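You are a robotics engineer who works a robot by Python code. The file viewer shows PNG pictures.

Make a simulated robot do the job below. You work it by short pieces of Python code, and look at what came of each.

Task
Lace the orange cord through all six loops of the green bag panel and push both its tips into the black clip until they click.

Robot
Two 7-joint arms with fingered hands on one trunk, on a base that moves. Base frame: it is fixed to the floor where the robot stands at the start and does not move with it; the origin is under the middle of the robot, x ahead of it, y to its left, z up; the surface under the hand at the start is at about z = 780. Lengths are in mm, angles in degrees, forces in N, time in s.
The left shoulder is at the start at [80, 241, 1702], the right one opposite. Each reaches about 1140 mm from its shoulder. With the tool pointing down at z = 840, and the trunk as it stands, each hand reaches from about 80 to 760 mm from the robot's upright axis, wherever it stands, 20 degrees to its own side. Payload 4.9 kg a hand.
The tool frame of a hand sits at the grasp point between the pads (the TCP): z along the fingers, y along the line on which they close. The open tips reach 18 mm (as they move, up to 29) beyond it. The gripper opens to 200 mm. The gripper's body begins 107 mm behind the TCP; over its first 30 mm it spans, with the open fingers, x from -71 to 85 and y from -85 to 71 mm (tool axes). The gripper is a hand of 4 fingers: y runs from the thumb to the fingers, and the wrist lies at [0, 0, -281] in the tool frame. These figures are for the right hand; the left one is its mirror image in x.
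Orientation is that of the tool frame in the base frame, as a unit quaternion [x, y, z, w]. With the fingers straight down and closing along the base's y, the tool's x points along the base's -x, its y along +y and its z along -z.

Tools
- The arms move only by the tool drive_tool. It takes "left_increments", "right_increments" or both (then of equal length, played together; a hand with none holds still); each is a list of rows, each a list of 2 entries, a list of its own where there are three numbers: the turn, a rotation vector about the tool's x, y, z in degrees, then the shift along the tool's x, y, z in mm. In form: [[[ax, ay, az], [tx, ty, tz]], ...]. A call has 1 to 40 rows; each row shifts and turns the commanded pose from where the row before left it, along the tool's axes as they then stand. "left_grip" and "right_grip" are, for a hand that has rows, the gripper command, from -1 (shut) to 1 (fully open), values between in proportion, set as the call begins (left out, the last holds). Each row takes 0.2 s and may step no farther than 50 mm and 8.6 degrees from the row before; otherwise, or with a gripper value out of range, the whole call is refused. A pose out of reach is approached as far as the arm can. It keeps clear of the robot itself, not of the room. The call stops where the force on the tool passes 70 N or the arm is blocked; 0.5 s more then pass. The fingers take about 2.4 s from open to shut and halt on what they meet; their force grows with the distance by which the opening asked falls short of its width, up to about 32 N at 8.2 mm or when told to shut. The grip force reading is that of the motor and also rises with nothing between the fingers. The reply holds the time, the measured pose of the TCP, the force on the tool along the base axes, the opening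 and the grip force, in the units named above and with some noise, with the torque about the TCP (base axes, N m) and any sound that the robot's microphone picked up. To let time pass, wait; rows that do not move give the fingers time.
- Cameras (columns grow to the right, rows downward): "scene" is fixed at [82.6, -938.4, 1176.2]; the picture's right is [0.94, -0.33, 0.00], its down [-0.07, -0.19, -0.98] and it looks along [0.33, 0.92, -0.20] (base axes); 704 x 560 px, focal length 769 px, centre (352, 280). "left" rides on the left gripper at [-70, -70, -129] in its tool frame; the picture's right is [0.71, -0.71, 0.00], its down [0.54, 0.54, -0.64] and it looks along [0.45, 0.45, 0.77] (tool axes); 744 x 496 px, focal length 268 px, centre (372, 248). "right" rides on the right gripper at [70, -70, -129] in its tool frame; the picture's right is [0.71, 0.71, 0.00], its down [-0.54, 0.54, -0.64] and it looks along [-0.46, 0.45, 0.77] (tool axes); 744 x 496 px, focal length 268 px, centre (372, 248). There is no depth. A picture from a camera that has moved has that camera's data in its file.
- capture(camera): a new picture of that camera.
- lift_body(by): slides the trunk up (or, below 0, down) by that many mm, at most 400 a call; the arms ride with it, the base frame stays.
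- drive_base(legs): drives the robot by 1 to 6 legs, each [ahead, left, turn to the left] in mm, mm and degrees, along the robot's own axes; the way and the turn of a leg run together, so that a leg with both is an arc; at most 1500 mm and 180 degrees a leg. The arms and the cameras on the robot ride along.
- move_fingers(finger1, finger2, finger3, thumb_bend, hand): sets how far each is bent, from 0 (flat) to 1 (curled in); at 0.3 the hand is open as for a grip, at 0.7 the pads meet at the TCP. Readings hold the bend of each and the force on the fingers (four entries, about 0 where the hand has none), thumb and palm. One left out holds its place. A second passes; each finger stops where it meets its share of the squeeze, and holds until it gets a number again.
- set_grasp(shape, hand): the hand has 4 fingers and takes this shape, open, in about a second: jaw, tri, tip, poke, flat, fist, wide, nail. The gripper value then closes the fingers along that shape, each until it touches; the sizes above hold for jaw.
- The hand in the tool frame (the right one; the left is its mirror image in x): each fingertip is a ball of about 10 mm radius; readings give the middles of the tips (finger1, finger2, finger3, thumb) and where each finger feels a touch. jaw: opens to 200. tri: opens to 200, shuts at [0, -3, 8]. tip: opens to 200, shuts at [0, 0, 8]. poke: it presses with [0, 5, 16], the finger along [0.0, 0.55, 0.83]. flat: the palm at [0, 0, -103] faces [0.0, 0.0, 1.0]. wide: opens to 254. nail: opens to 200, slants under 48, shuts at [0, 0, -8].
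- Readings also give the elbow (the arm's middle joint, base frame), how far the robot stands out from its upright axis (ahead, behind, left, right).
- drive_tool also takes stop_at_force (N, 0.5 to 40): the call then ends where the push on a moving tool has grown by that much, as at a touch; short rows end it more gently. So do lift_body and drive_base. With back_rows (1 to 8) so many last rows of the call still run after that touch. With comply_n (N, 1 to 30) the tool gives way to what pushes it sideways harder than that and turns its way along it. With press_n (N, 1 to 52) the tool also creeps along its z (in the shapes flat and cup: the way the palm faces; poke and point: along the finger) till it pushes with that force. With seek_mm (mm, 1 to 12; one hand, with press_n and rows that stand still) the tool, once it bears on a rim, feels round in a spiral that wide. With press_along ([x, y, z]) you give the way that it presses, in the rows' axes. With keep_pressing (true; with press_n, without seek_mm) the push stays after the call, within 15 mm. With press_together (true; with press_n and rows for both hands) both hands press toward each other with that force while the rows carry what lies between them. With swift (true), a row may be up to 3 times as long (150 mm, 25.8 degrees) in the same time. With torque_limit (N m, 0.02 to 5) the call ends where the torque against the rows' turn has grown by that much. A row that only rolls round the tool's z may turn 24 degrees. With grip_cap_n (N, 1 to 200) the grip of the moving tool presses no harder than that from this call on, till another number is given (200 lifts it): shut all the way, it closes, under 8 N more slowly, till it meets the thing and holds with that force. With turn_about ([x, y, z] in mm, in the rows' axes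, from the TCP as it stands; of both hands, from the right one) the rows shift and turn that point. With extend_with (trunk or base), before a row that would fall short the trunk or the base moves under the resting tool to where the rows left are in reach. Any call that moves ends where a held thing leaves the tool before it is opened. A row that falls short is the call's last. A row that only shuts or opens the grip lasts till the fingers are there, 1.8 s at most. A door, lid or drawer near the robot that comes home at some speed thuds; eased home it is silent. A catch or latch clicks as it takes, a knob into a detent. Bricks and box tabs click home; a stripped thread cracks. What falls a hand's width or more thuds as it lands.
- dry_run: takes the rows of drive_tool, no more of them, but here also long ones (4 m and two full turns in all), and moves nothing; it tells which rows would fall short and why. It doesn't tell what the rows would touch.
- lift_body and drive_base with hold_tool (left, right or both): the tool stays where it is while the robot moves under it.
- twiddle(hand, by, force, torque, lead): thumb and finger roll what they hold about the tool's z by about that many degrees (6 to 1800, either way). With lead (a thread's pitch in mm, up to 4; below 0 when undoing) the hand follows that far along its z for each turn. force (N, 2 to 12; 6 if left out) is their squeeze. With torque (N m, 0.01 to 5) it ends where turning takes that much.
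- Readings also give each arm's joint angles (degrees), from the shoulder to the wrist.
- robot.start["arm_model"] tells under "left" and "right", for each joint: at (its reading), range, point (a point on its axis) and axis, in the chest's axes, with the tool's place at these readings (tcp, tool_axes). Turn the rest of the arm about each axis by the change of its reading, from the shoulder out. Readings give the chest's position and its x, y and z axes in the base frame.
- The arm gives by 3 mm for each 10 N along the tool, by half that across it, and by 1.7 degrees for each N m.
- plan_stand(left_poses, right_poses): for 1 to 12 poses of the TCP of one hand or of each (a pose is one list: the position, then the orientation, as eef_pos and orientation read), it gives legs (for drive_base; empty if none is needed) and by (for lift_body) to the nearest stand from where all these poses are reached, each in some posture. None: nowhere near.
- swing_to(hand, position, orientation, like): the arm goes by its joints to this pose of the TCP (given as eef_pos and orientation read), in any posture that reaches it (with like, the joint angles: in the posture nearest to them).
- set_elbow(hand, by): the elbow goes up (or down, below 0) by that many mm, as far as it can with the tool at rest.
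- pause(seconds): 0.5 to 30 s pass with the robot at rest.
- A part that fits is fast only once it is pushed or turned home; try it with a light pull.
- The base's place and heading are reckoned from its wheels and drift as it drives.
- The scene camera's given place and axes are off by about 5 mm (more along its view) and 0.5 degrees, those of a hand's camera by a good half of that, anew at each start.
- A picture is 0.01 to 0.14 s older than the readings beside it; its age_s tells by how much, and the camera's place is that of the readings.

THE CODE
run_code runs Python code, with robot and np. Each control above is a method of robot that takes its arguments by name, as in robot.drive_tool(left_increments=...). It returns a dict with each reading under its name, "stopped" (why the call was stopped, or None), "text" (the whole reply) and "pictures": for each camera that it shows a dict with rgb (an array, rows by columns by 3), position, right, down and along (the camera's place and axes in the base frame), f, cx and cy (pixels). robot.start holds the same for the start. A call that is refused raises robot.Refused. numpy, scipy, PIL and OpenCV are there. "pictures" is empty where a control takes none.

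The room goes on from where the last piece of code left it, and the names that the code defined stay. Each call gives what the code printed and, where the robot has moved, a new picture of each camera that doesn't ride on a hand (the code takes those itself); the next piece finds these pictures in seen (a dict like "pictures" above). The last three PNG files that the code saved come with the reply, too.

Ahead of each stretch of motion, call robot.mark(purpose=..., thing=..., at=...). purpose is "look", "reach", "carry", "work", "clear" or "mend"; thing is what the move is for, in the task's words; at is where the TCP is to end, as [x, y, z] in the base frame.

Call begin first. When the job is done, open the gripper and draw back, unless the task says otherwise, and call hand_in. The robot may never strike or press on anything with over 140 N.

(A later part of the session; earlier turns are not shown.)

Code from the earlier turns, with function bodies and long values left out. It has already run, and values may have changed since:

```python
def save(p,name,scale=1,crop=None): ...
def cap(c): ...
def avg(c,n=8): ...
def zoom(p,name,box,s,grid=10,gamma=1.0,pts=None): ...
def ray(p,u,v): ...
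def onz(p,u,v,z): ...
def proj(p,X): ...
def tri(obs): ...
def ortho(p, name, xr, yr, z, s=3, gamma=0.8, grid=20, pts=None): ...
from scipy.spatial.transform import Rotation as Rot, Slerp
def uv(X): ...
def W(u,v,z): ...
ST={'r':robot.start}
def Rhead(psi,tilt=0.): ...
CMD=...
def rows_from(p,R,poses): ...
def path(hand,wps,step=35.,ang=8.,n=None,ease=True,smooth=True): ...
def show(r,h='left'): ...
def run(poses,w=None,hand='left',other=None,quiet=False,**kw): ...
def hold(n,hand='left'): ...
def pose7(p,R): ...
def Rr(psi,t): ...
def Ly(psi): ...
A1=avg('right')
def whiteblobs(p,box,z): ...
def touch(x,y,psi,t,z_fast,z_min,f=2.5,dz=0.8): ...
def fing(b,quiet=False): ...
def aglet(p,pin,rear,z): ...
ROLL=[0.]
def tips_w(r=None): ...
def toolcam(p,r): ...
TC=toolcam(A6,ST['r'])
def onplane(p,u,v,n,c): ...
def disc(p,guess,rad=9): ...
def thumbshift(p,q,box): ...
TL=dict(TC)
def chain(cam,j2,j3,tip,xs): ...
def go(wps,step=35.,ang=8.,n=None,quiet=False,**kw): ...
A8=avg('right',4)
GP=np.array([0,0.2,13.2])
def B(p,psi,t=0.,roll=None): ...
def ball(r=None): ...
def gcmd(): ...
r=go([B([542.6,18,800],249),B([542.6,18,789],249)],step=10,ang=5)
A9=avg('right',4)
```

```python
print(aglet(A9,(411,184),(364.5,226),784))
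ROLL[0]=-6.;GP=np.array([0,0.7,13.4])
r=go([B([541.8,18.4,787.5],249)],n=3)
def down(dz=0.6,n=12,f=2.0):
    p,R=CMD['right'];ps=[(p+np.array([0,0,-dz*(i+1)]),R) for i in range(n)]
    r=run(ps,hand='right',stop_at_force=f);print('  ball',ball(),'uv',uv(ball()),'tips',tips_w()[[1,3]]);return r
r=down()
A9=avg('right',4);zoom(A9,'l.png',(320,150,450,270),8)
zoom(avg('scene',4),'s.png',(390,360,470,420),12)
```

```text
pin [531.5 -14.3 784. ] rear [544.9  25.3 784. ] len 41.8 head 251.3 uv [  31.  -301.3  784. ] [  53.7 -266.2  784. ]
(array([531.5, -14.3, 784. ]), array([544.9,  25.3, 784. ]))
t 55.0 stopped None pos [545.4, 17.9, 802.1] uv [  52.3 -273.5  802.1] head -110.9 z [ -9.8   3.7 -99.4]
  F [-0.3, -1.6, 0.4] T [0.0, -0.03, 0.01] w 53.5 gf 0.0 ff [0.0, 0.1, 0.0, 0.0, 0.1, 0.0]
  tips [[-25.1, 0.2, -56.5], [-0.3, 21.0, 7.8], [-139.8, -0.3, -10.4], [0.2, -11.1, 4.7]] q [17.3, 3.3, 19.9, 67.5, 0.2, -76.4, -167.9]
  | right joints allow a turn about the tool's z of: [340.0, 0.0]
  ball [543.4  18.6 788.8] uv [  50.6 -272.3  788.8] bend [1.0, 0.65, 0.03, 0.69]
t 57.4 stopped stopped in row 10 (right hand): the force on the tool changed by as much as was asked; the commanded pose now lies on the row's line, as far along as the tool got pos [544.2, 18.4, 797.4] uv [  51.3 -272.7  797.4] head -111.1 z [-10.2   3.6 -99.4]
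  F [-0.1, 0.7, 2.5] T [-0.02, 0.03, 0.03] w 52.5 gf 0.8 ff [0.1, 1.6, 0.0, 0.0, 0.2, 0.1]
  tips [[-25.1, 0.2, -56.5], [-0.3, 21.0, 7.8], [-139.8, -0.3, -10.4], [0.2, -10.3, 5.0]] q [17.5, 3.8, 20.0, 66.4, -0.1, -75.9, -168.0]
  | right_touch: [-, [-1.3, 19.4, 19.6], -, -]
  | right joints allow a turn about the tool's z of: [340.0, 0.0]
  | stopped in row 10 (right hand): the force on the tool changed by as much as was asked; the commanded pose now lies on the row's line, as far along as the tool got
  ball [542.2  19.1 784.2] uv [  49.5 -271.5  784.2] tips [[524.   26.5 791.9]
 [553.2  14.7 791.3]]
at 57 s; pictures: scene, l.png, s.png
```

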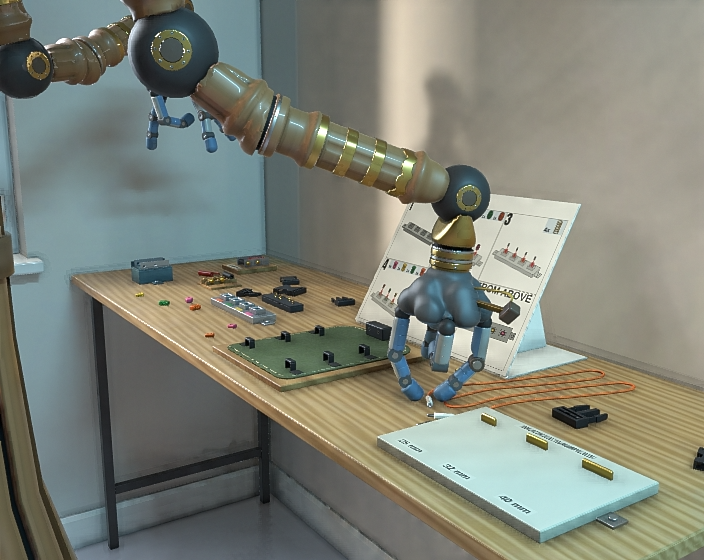

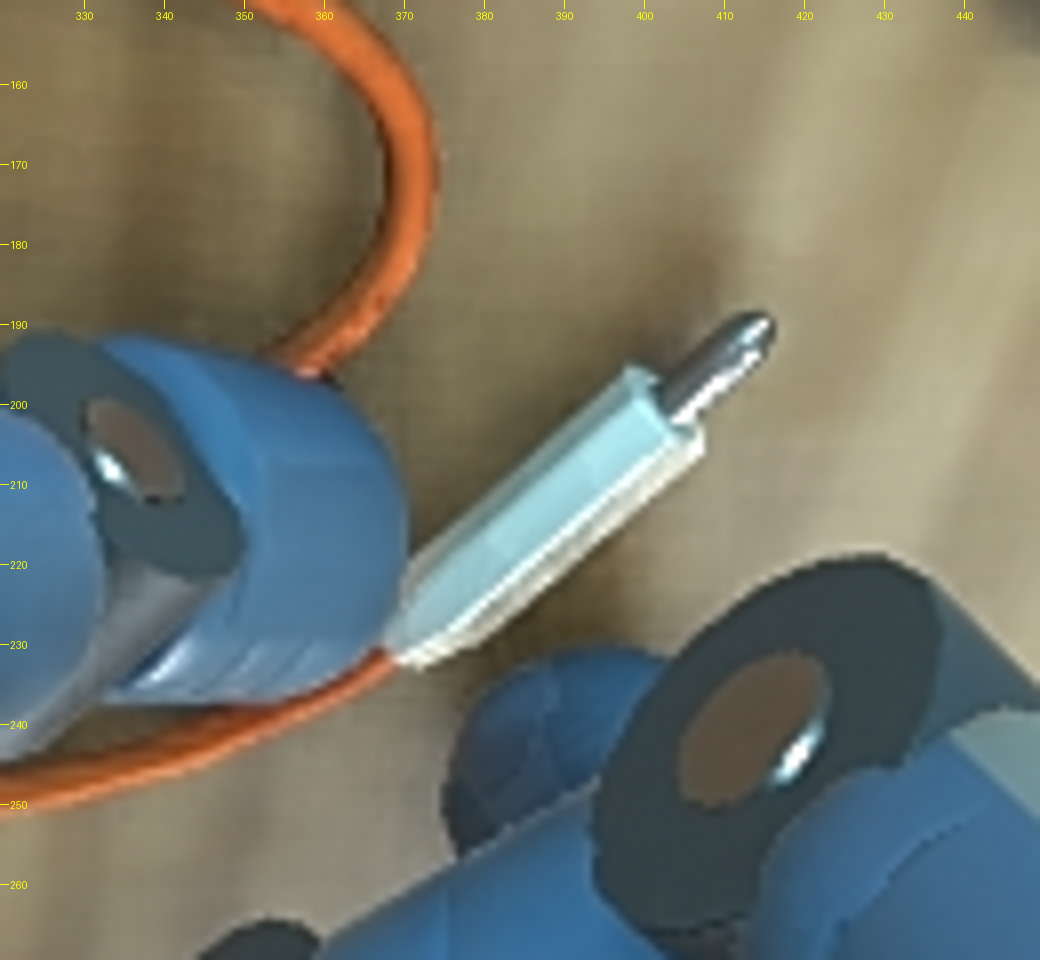

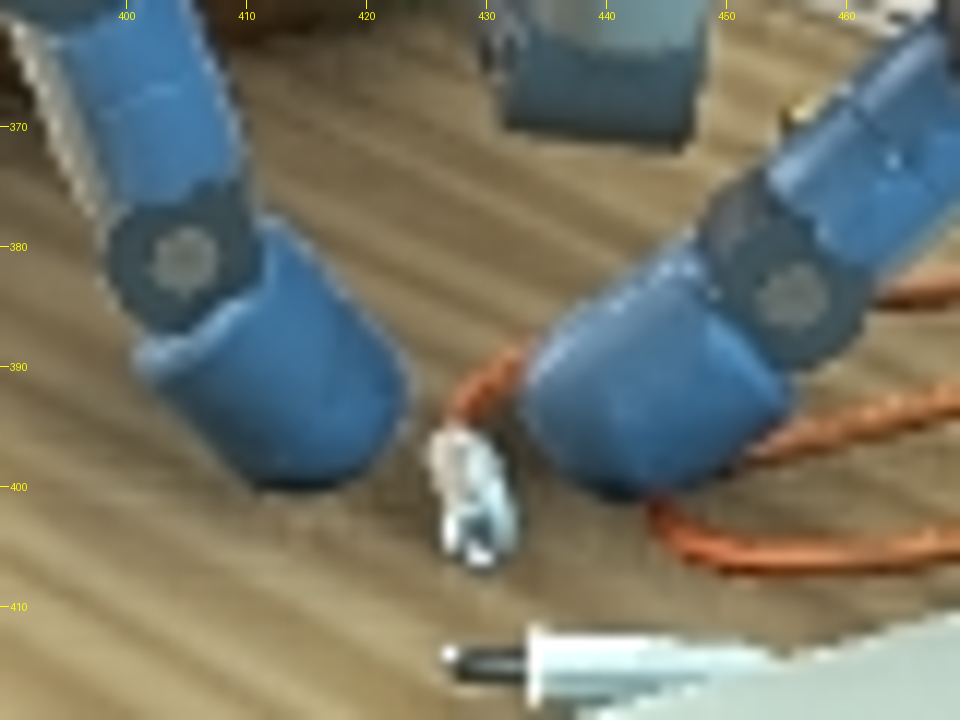

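```python
def f2(b):
    r=robot.move_fingers(finger2=b,hand='right');ST['r']=r;show(r,'right');print('  ball',ball(),'bend',r['right_bend']);return r
r=f2(0.705)
A10=avg('right',2);zoom(A10,'l.png',(320,150,450,270),8)
zoom(avg('scene',2),'s.png',(390,360,470,420),12)
```

```text
t 58.3 stopped None pos [543.8, 18.7, 797.7] uv [  51.  -272.3  797.7] head -111.0 z [-10.5   3.7 -99.4]
  F [-0.8, -0.4, 3.4] T [0.04, 0.09, 0.0] w 53.1 gf 1.5 ff [0.0, 3.1, 0.0, 0.0, 0.0, 0.0]
  tips [[-25.1, 0.2, -56.5], [0.2, 19.5, 8.3], [-139.8, -0.3, -10.4], [0.2, -10.3, 5.0]] q [17.5, 3.8, 20.0, 66.4, -0.1, -76.0, -168.0]
  | right_touch: [-, [-1.5, 18.2, 19.5], -, -]
  ball [541.7  19.4 784.5] bend [1.0, 0.66, 0.03, 0.69]
at 58 s; pictures: scene, l.png, s.png
```

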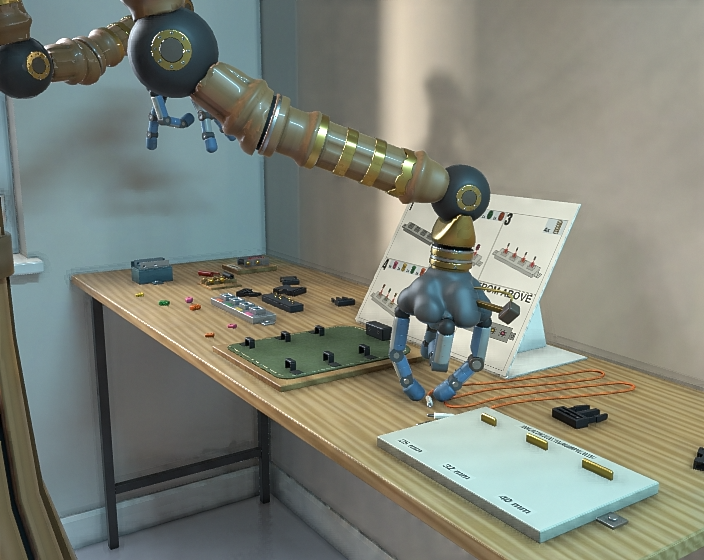

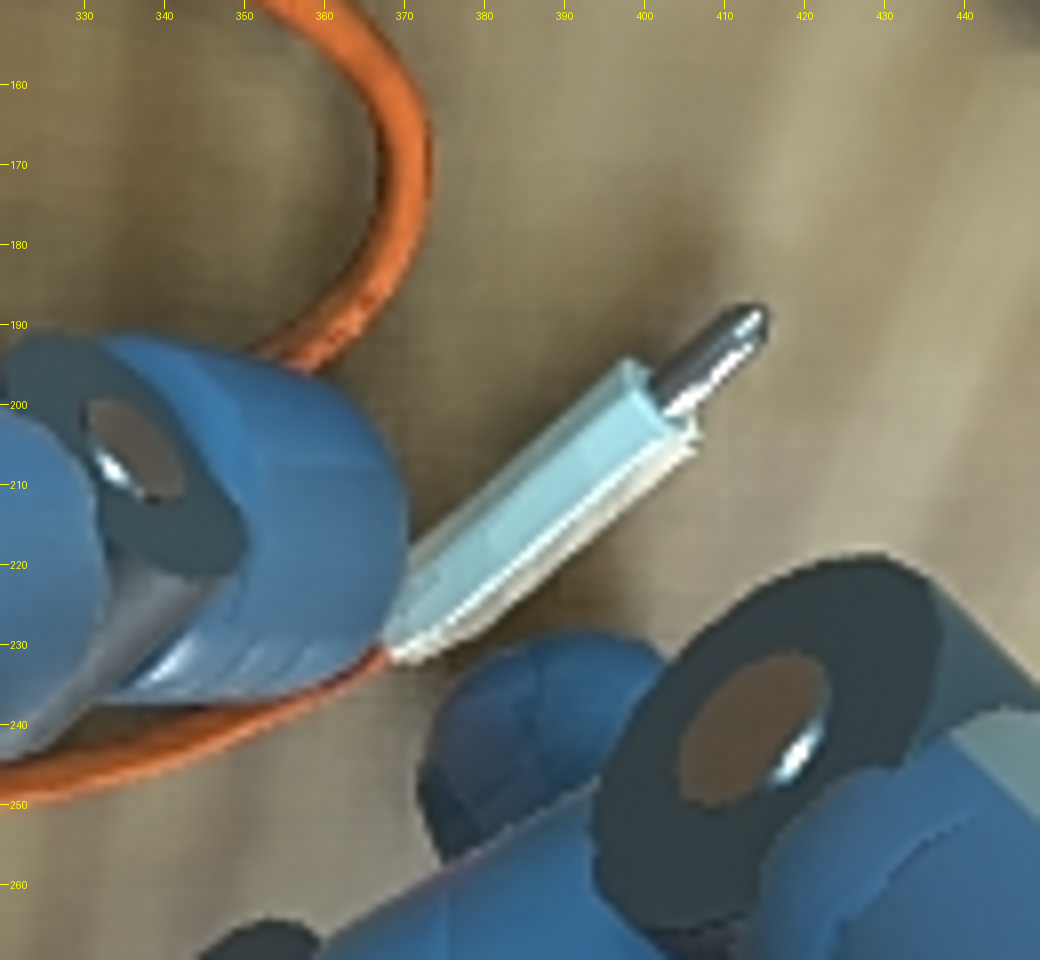

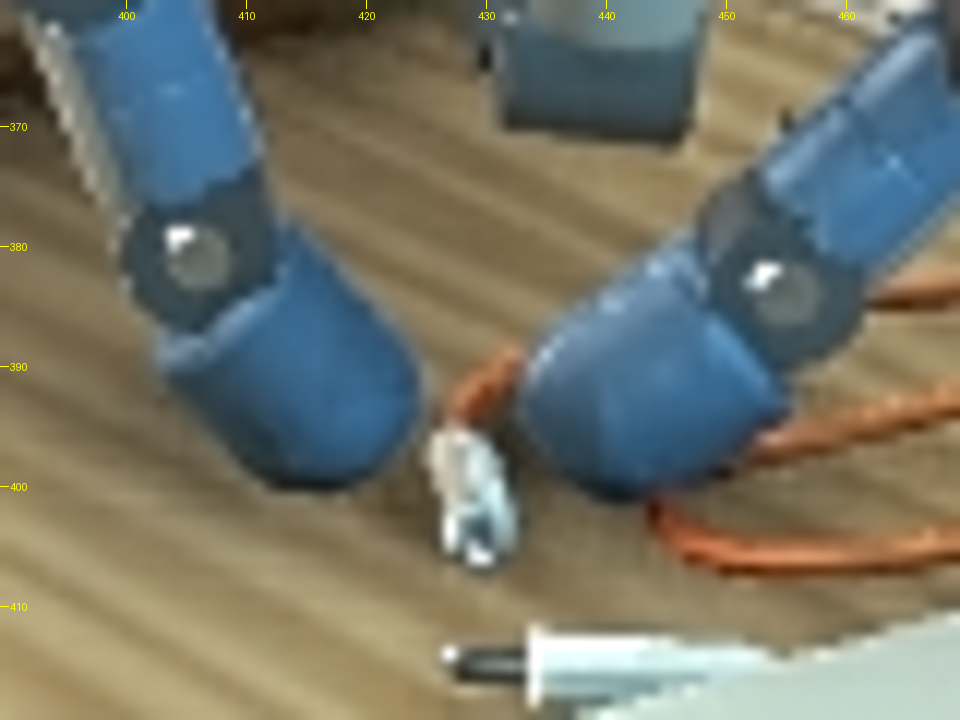

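```python
p,Rm=CMD['right']
r=run([(p+np.array([0,0,0.7]),Rm)]*3,hand='right',grip_cap_n=200);print(ball(),r['right_bend'])
A10=avg('right',2);zoom(A10,'l.png',(320,150,450,270),8)
zoom(avg('scene',2),'s.png',(390,360,470,420),12)
```

```text
t 59.4 stopped None pos [544.0, 17.6, 798.5] uv [  50.9 -273.4  798.5] head -111.1 z [-10.2   3.6 -99.4]
  F [-0.5, -0.5, 1.0] T [0.02, 0.01, 0.01] w 53.4 gf 0.0 ff [0.0, 0.0, 0.0, 0.0, 0.0, 0.1]
  tips [[-25.1, 0.2, -56.5], [-0.5, 19.5, 8.4], [-139.8, -0.3, -10.4], [0.4, -11.4, 4.9]] q [17.4, 3.7, 19.9, 66.6, 0.0, -76.0, -167.9]
  | right joints allow a turn about the tool's z of: [340.0, 0.0]
[542.   18.3 785.3] [1.0, 0.66, 0.03, 0.68]
at 59 s; pictures: scene, l.png, s.png
```

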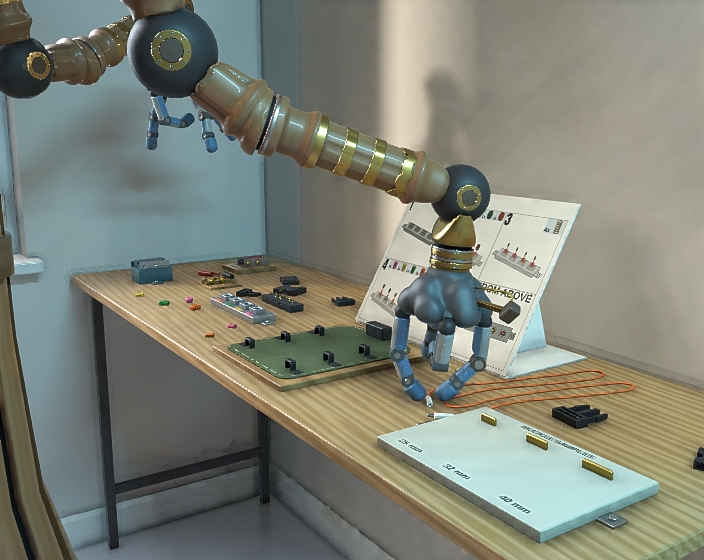

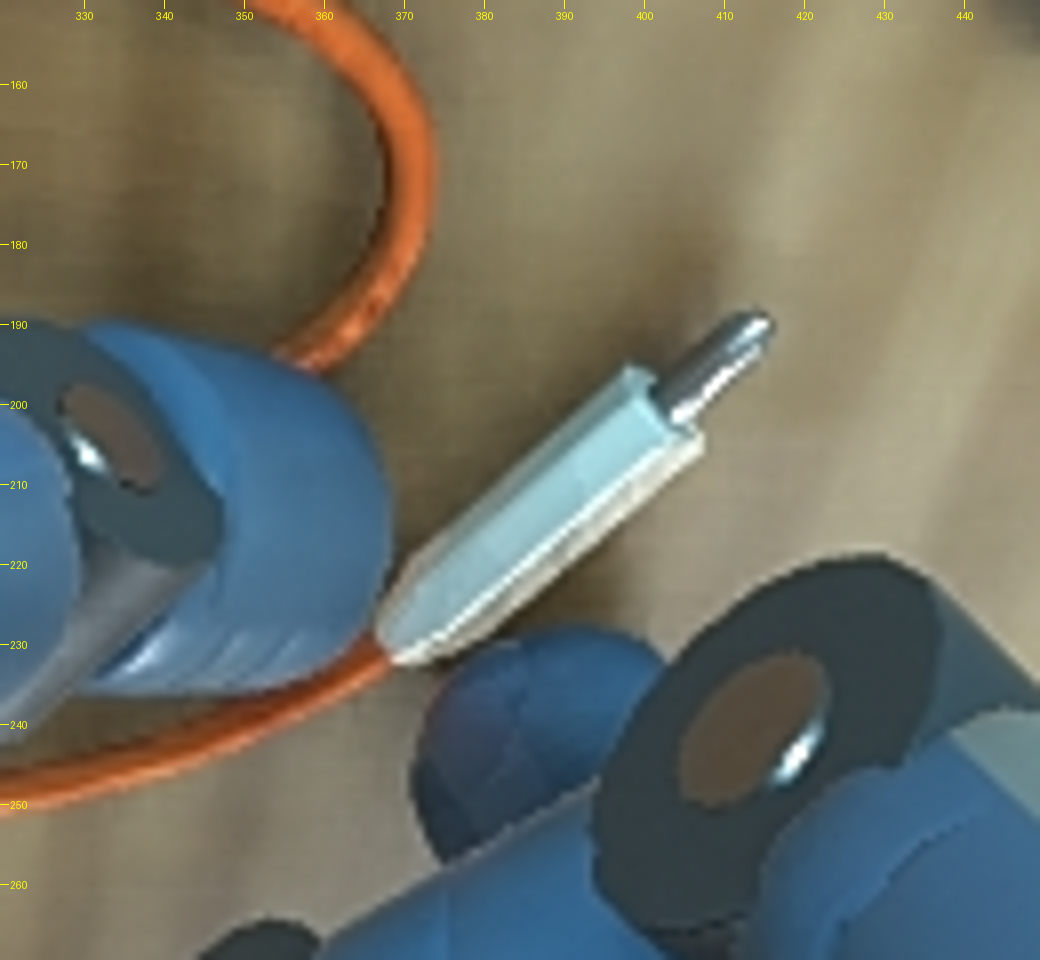

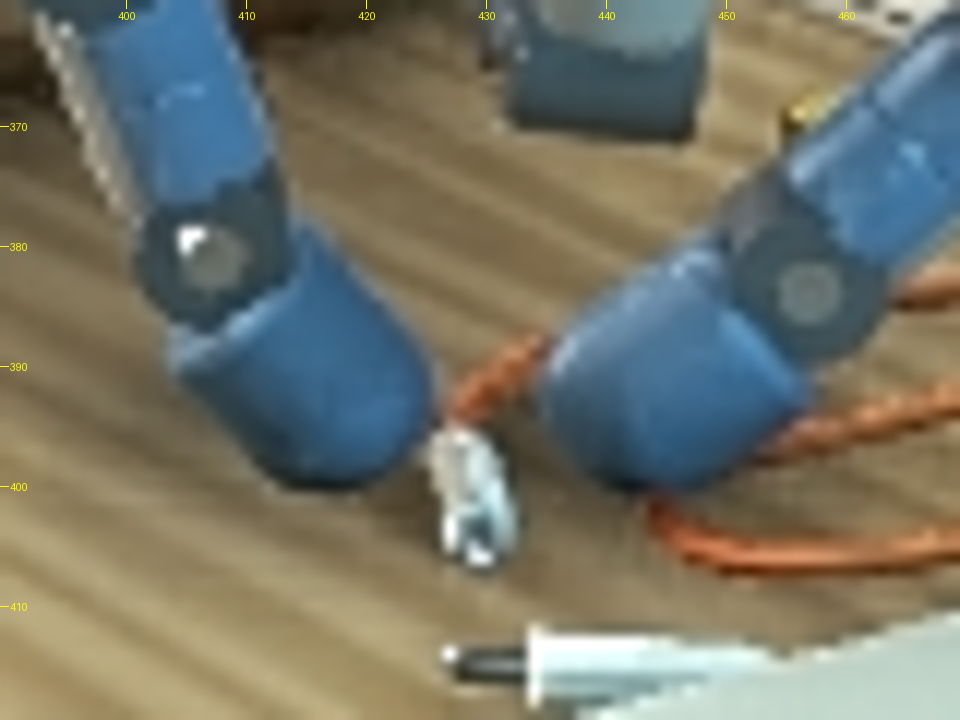

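```python
p,Rm=CMD['right']
q=p+np.array([-0.93*2.5,0.36*2.5,-0.6])
r=run([(q,Rm)]*2,hand='right');print(ball(),r['right_bend'])
r=f2(0.705)
A10=avg('right',2);zoom(A10,'l.png',(320,150,450,270),8)
zoom(avg('scene',2),'s.png',(390,360,470,420),12)
```

```text
t 60.3 stopped None pos [543.5, 19.0, 797.3] uv [  50.7 -272.   797.3] head -111.1 z [-10.2   3.6 -99.4]
  F [-0.6, 0.2, 2.3] T [-0.01, 0.01, 0.02] w 53.4 gf 0.4 ff [0.0, 0.6, 0.0, 0.1, 1.5, 0.1]
  tips [[-25.1, 0.2, -56.5], [-0.2, 17.0, 8.3], [-139.8, -0.3, -10.4], [0.5, -11.9, 5.4]] q [17.3, 3.5, 19.8, 66.7, 0.0, -76.0, -167.8]
  | right_touch: [-, [-0.4, 16.2, 19.9], -, [-1.9, -10.4, 16.9]]
  | right joints allow a turn about the tool's z of: [340.0, 0.0]
[541.5  19.7 784.1] [1.0, 0.67, 0.03, 0.68]
t 61.6 stopped None pos [543.9, 18.5, 797.7] uv [  51.  -272.5  797.7] head -111.1 z [-10.1   3.7 -99.4]
  F [0.6, -0.1, 1.8] T [-0.02, 0.03, -0.03] w 52.4 gf 0.9 ff [0.0, 2.2, 0.0, 0.0, 0.0, 0.1]
  tips [[-25.1, 0.2, -56.5], [0.8, 9.8, 7.7], [-139.8, -0.3, -10.4], [-0.4, -10.4, 4.1]] q [17.3, 3.4, 19.9, 66.9, 0.1, -76.0, -167.8]
  | right_touch: [-, [-3.4, 7.6, 19.3], -, -]
  ball [541.9  19.3 784.5] bend [1.0, 0.7, 0.03, 0.68]
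at 62 s; pictures: scene, l.png, s.png
```

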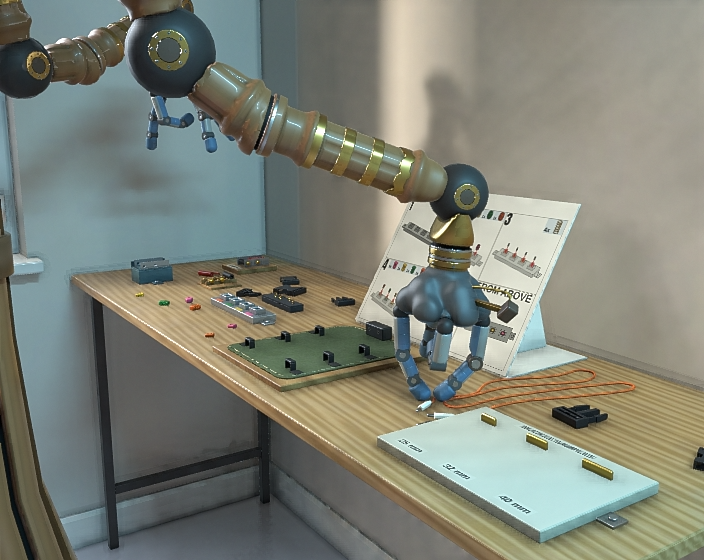

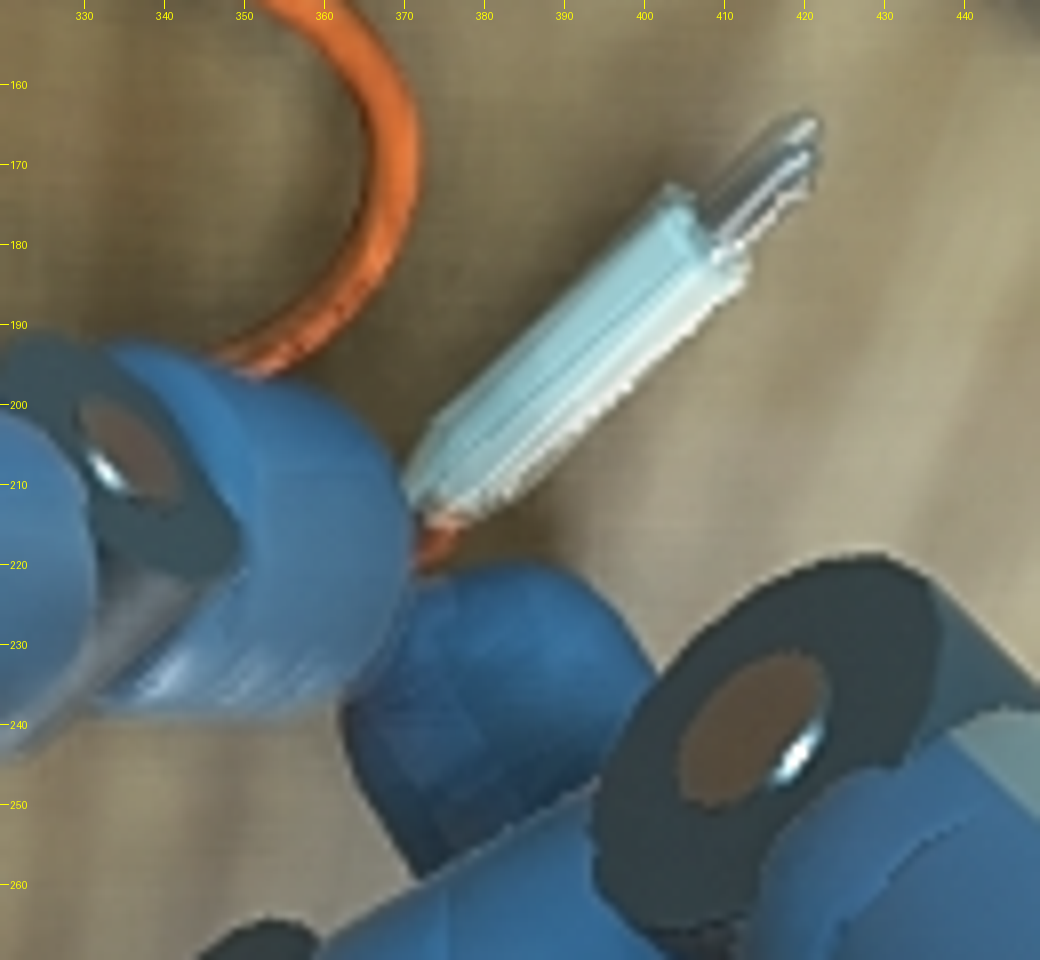

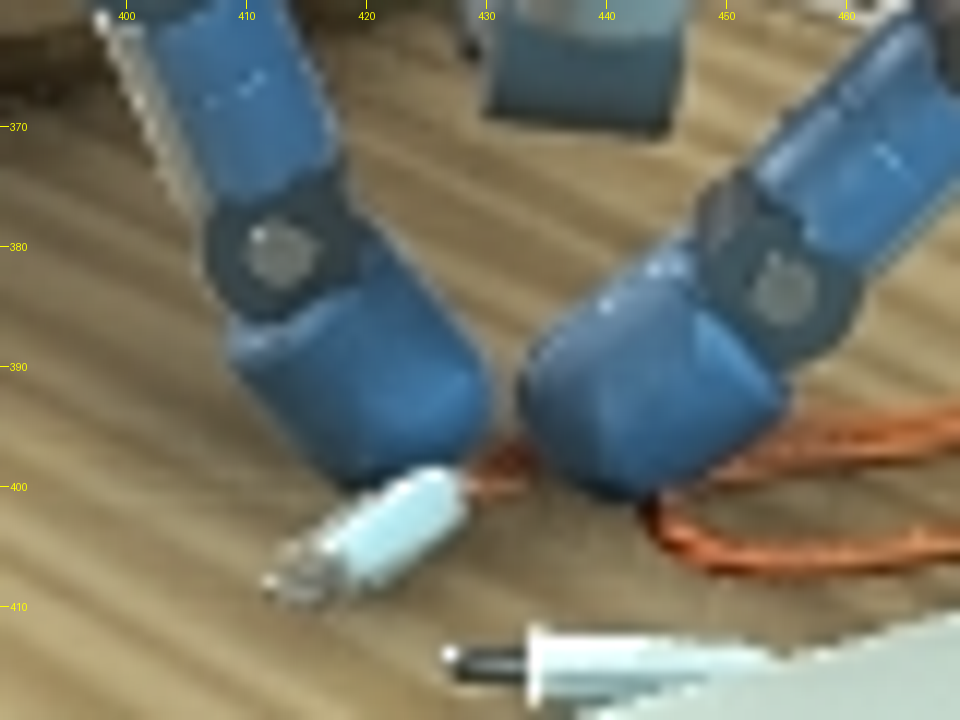

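```python
r=robot.pause(seconds=1.0);ST['r']=r;show(r,'right')
A11=avg('right',3);save(A11,'r.png',2);ortho(A11,'l.png',(480,590),(-80,60),784,7,grid=10)
zoom(avg('scene',2),'s.png',(390,360,480,430),12)
```

```text
t 65.0 stopped None pos [542.1, 18.6, 798.8] uv [  49.3 -272.   798.8] head -111.1 z [-10.2   3.6 -99.4]
  F [-1.1, -2.6, 4.1] T [-0.03, 0.0, 0.0] w 52.7 gf 0.3 ff [0.0, 1.0, 0.0, 0.1, 0.0, 0.0]
  tips [[-25.1, 0.2, -56.5], [0.0, 10.1, 9.2], [-139.8, -0.3, -10.4], [0.1, -9.5, 5.7]] q [17.3, 3.3, 19.8, 67.1, 0.1, -76.1, -167.7]
  | right_touch: [-, [-2.7, 9.1, 19.9], -, -]
at 65 s; pictures: scene, r.png, l.png, s.png
```

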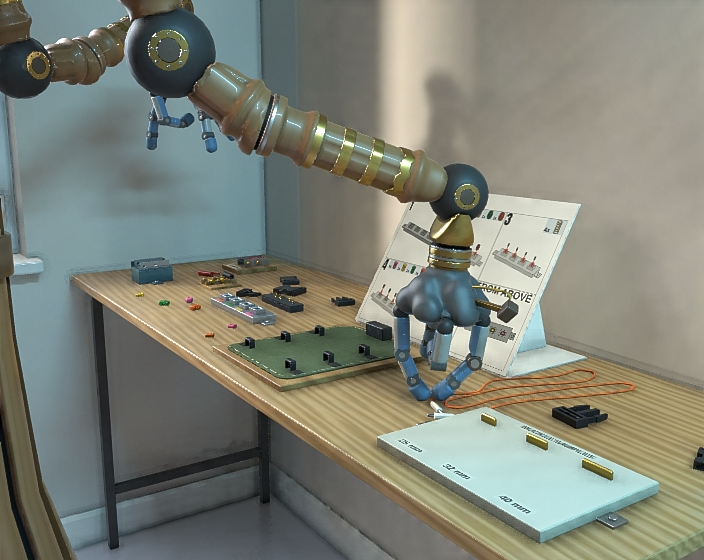

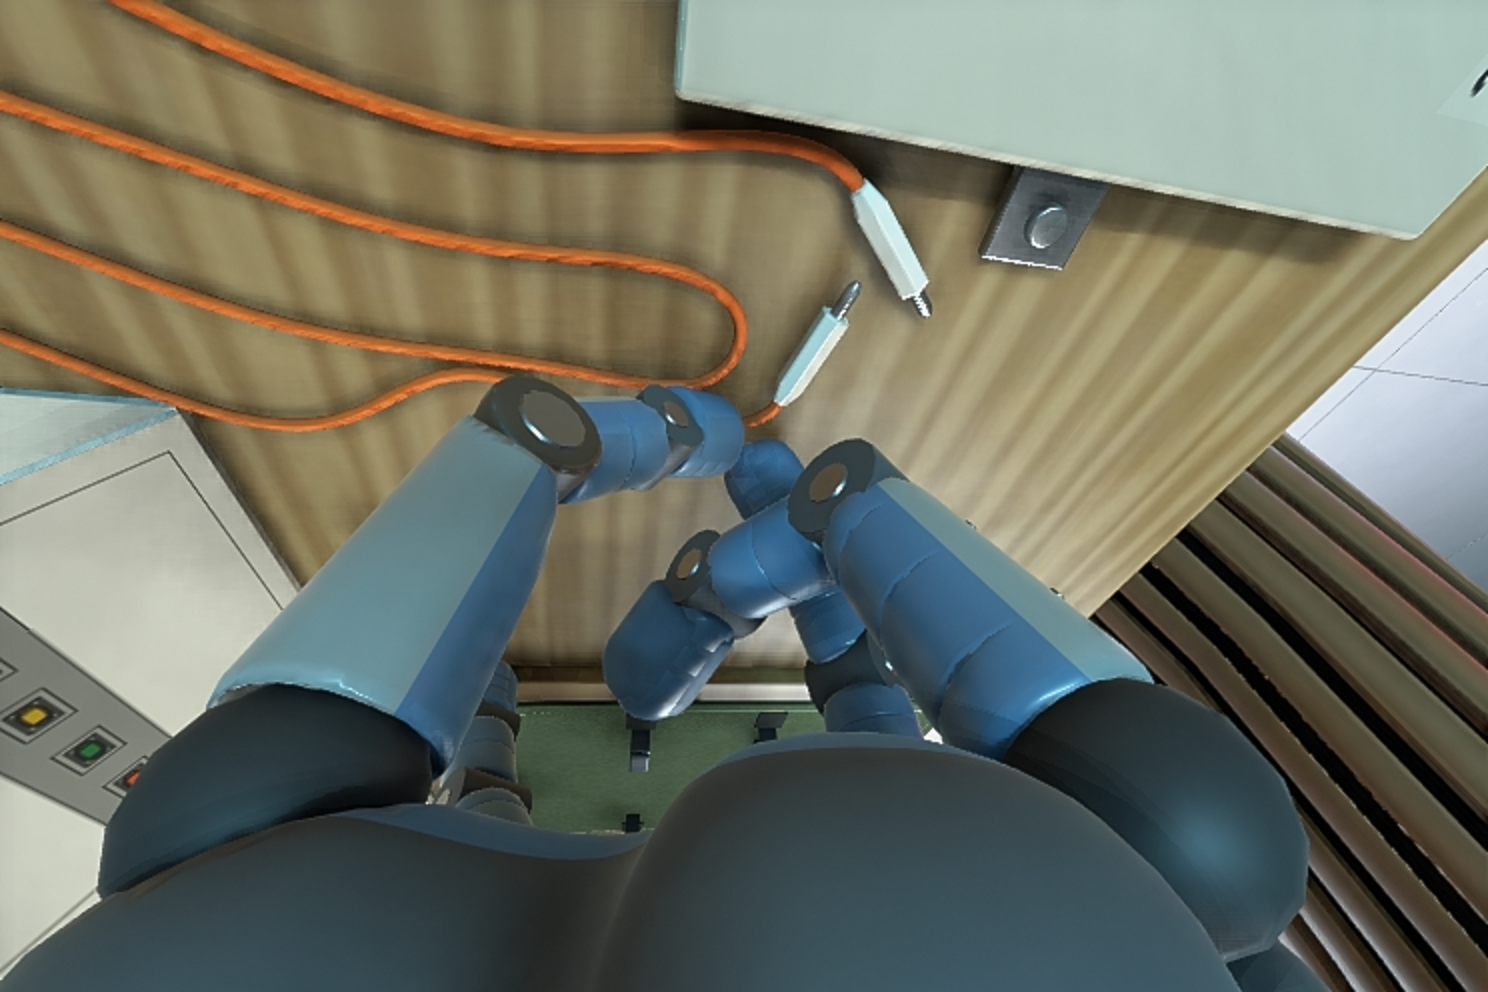

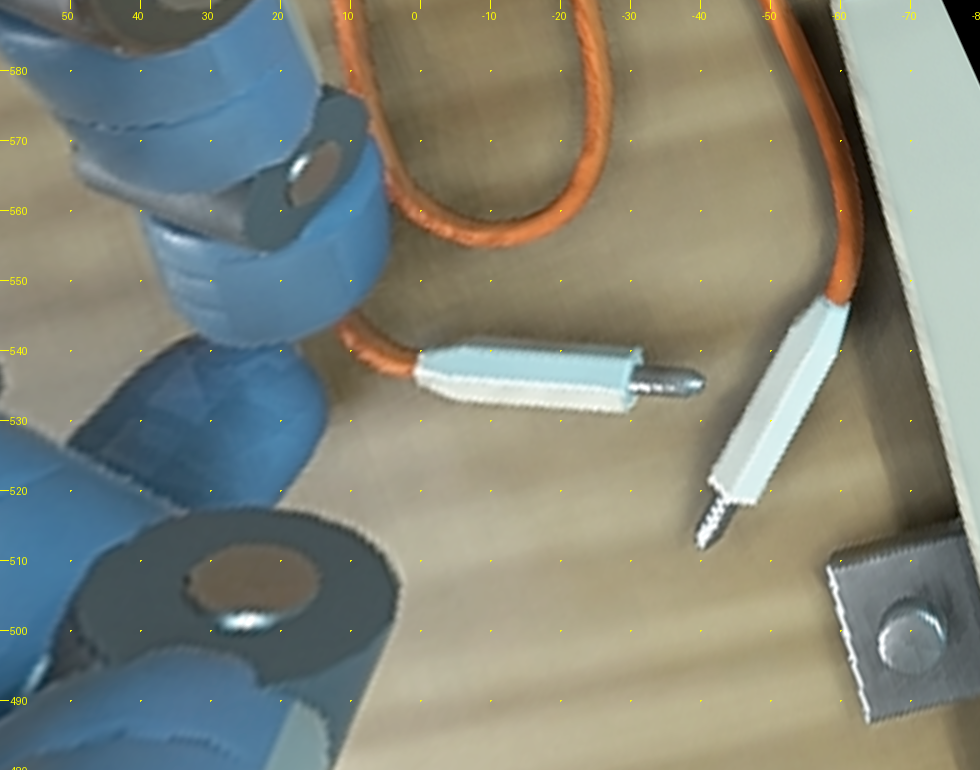

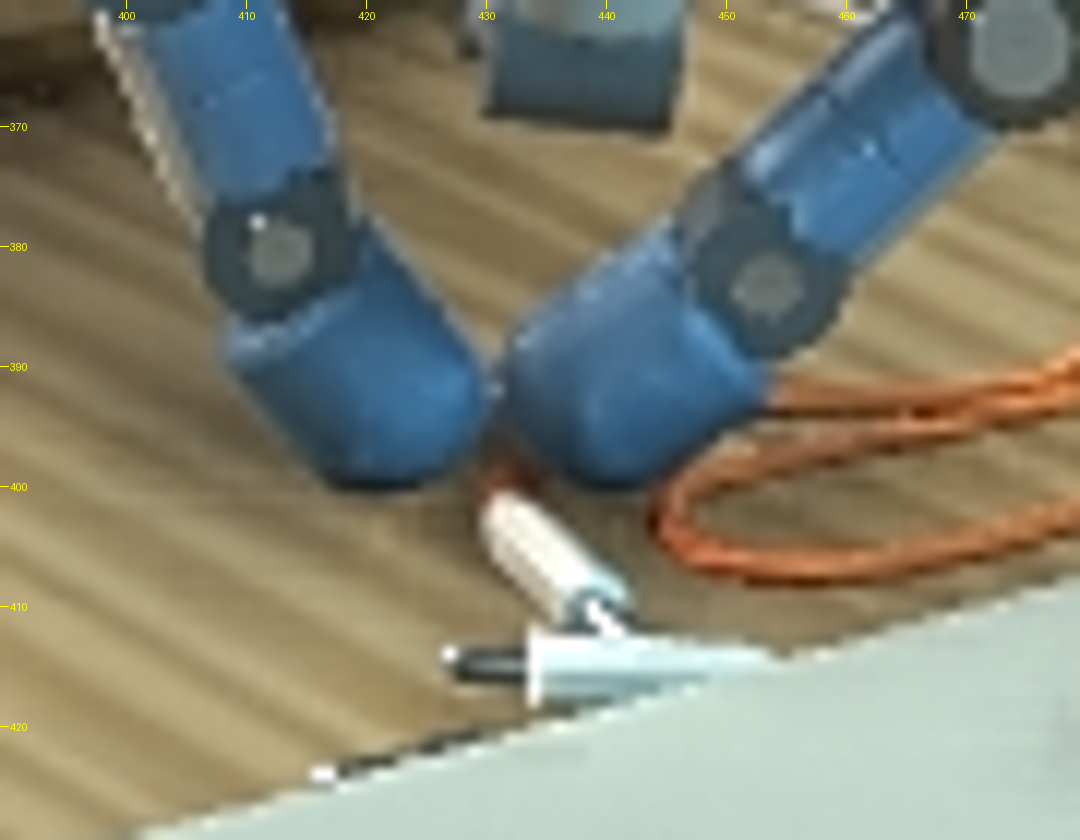

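```python
g=ball()
r=go([B([g[0],g[1],795],249),B([538,-4,799],251),B([536.5,-15.5,798],251)],step=10)
r=f2(0.655)
A12=avg('right',3);save(A12,'r.png',2);ortho(A12,'l.png',(480,590),(-80,60),784,7,grid=10)
zoom(avg('scene',2),'s.png',(390,360,480,430),12)
```

```text
t 66.9 stopped None pos [538.6, -18.9, 810.7] uv [  36.7 -307.5  810.7] head -108.8 z [ -9.8   3.1 -99.5]
  F [-0.2, 0.5, -0.1] T [0.03, 0.02, -0.01] w 54.4 gf 0.1 ff [0.1, 0.0, 0.0, 0.1, 0.0, 0.0]
  tips [[-25.1, 0.2, -56.5], [-0.5, 10.2, 7.9], [-139.8, -0.3, -10.4], [0.2, -13.4, 6.4]] q [46.8, 2.5, -7.1, 69.7, 1.0, -78.0, -172.8]
  | right joints allow a turn about the tool's z of: [340.0, 0.0]
  ball [536.6 -18.3 797.4] uv [  34.9 -306.4  797.4] bend [1.0, 0.7, 0.03, 0.69]
t 67.8 stopped None pos [538.6, -18.4, 810.7] uv [  36.8 -307.   810.7] head -108.7 z [ -9.8   3.  -99.5]
  F [-0.1, -0.1, 0.1] T [0.0, 0.03, -0.01] w 54.4 gf 0.0 ff [0.0, 0.0, 0.0, 0.0, 0.0, 0.0]
  tips [[-25.1, 0.2, -56.5], [0.1, 21.2, 8.3], [-139.8, -0.3, -10.4], [0.2, -13.4, 6.4]] q [46.5, 2.5, -6.9, 69.8, 1.0, -78.0, -172.8]
  ball [536.6 -17.8 797.4] bend [1.0, 0.65, 0.03, 0.69]
at 68 s; pictures: scene, r.png, l.png, s.png
```

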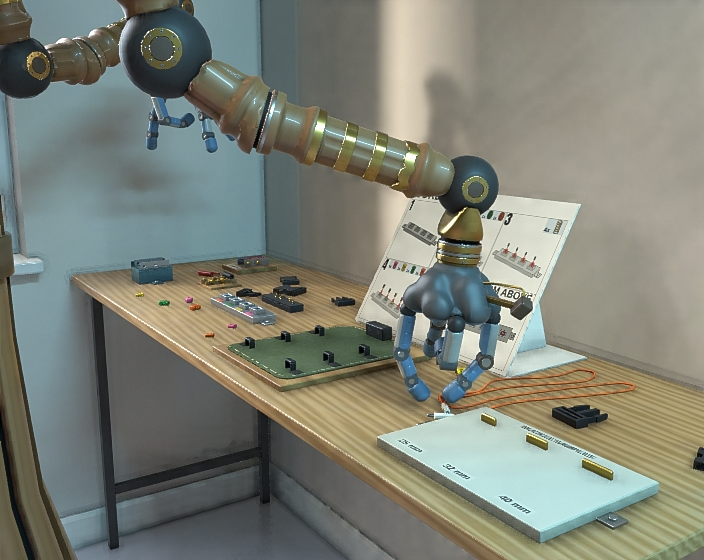

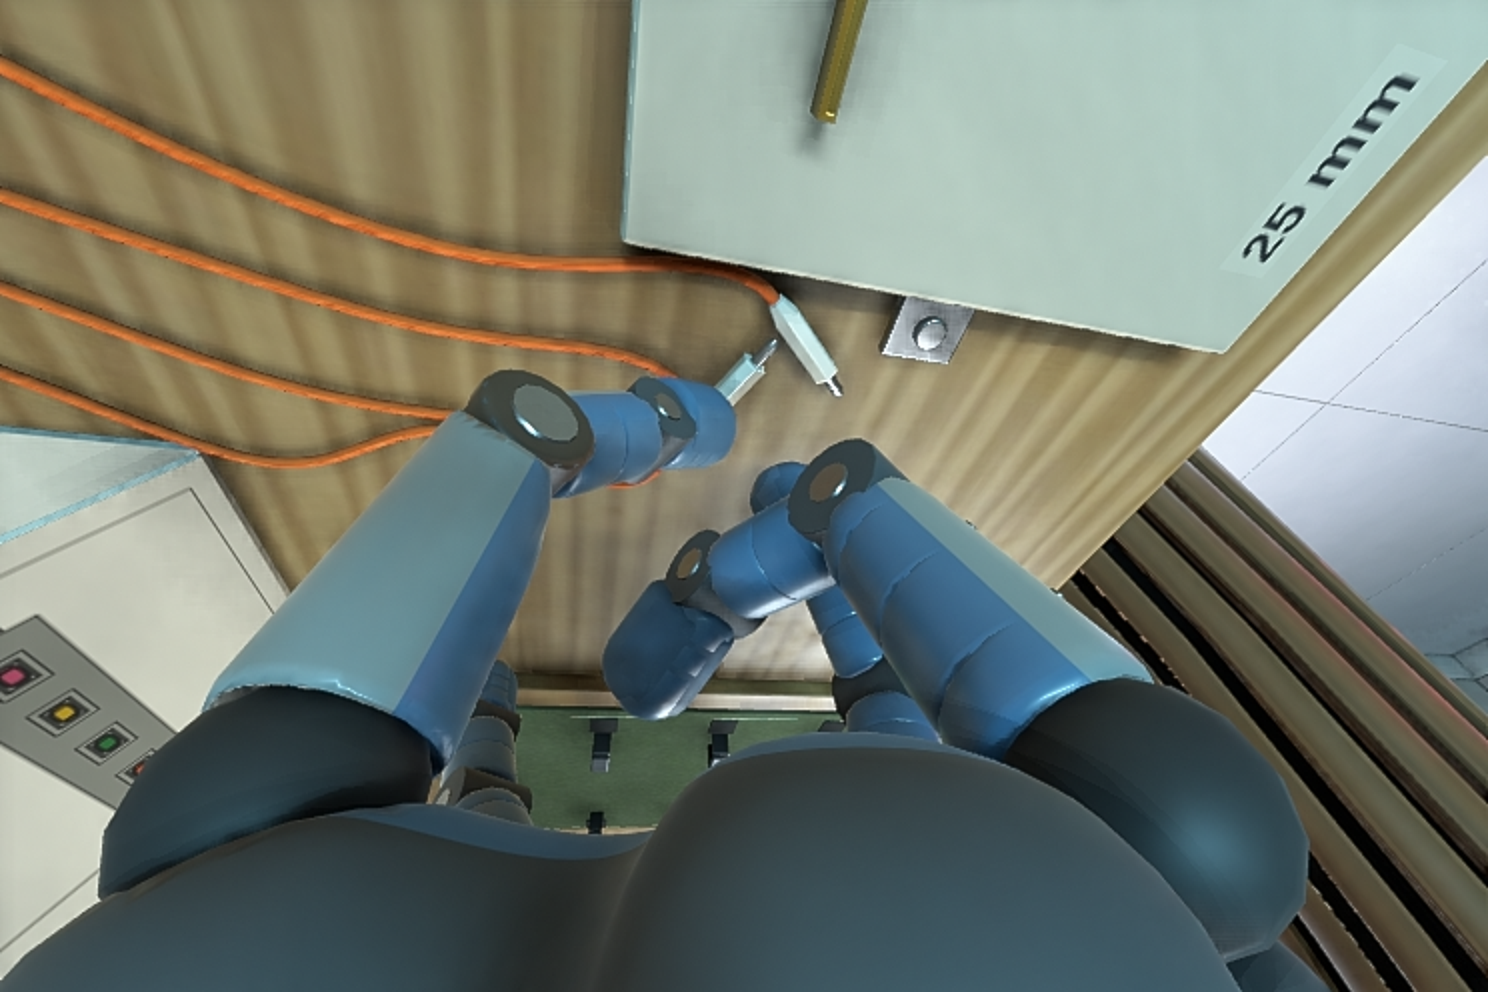

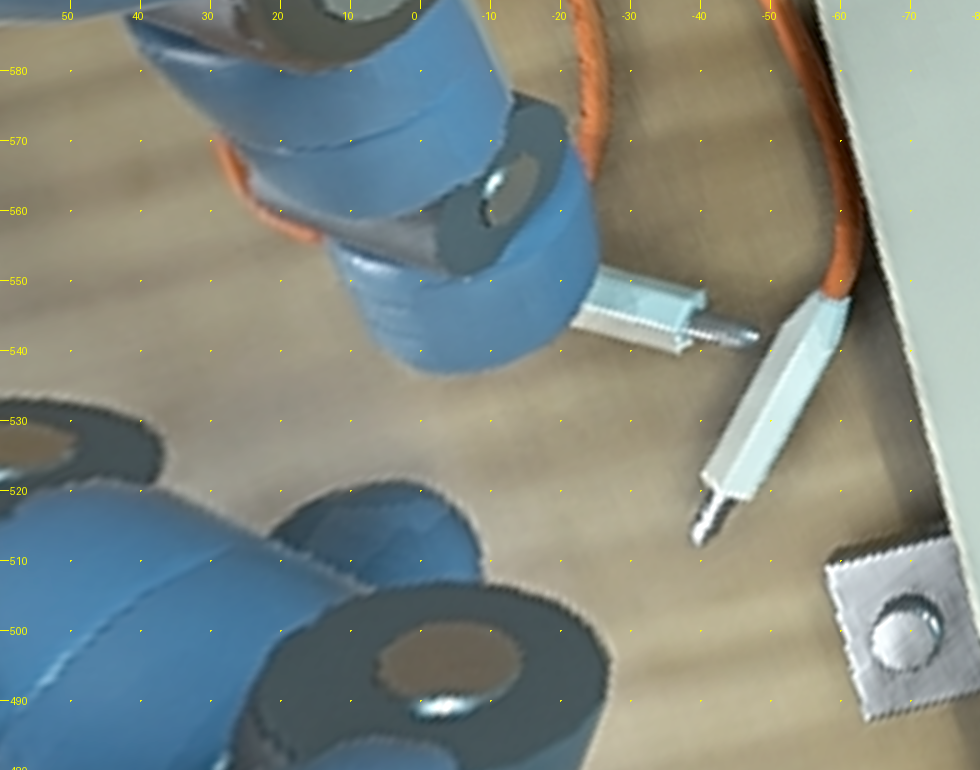

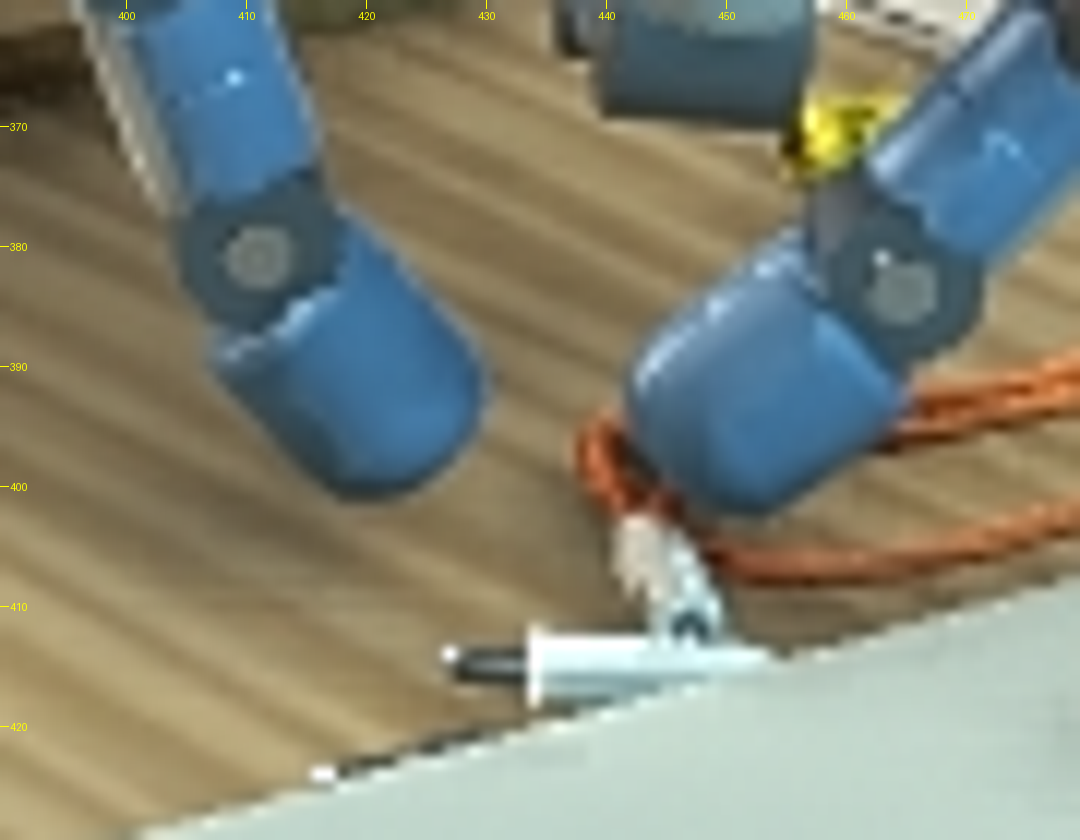

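```python
r=robot.pause(seconds=1.0);ST['r']=r;show(r,'right')
A13=avg('right',3);zoom(A13,'r.png',(300,130,440,260),8);ortho(A13,'l.png',(500,590),(-80,30),784,9,grid=10)
zoom(avg('scene',2),'s.png',(390,360,480,430),12)
```

```text
t 68.8 stopped None pos [538.6, -18.5, 810.7] uv [  36.8 -307.1  810.7] head -108.7 z [ -9.8   3.  -99.5]
  F [-0.2, 0.8, 0.6] T [0.0, -0.02, 0.03] w 54.4 gf 0.1 ff [0.0, 0.0, 0.1, 0.0, 0.0, 0.0]
  tips [[-25.1, 0.2, -56.5], [0.1, 21.2, 8.3], [-139.8, -0.3, -10.4], [0.2, -13.4, 6.4]] q [46.5, 2.5, -6.9, 69.7, 1.0, -78.0, -172.8]
at 69 s; pictures: scene, r.png, l.png, s.png
```

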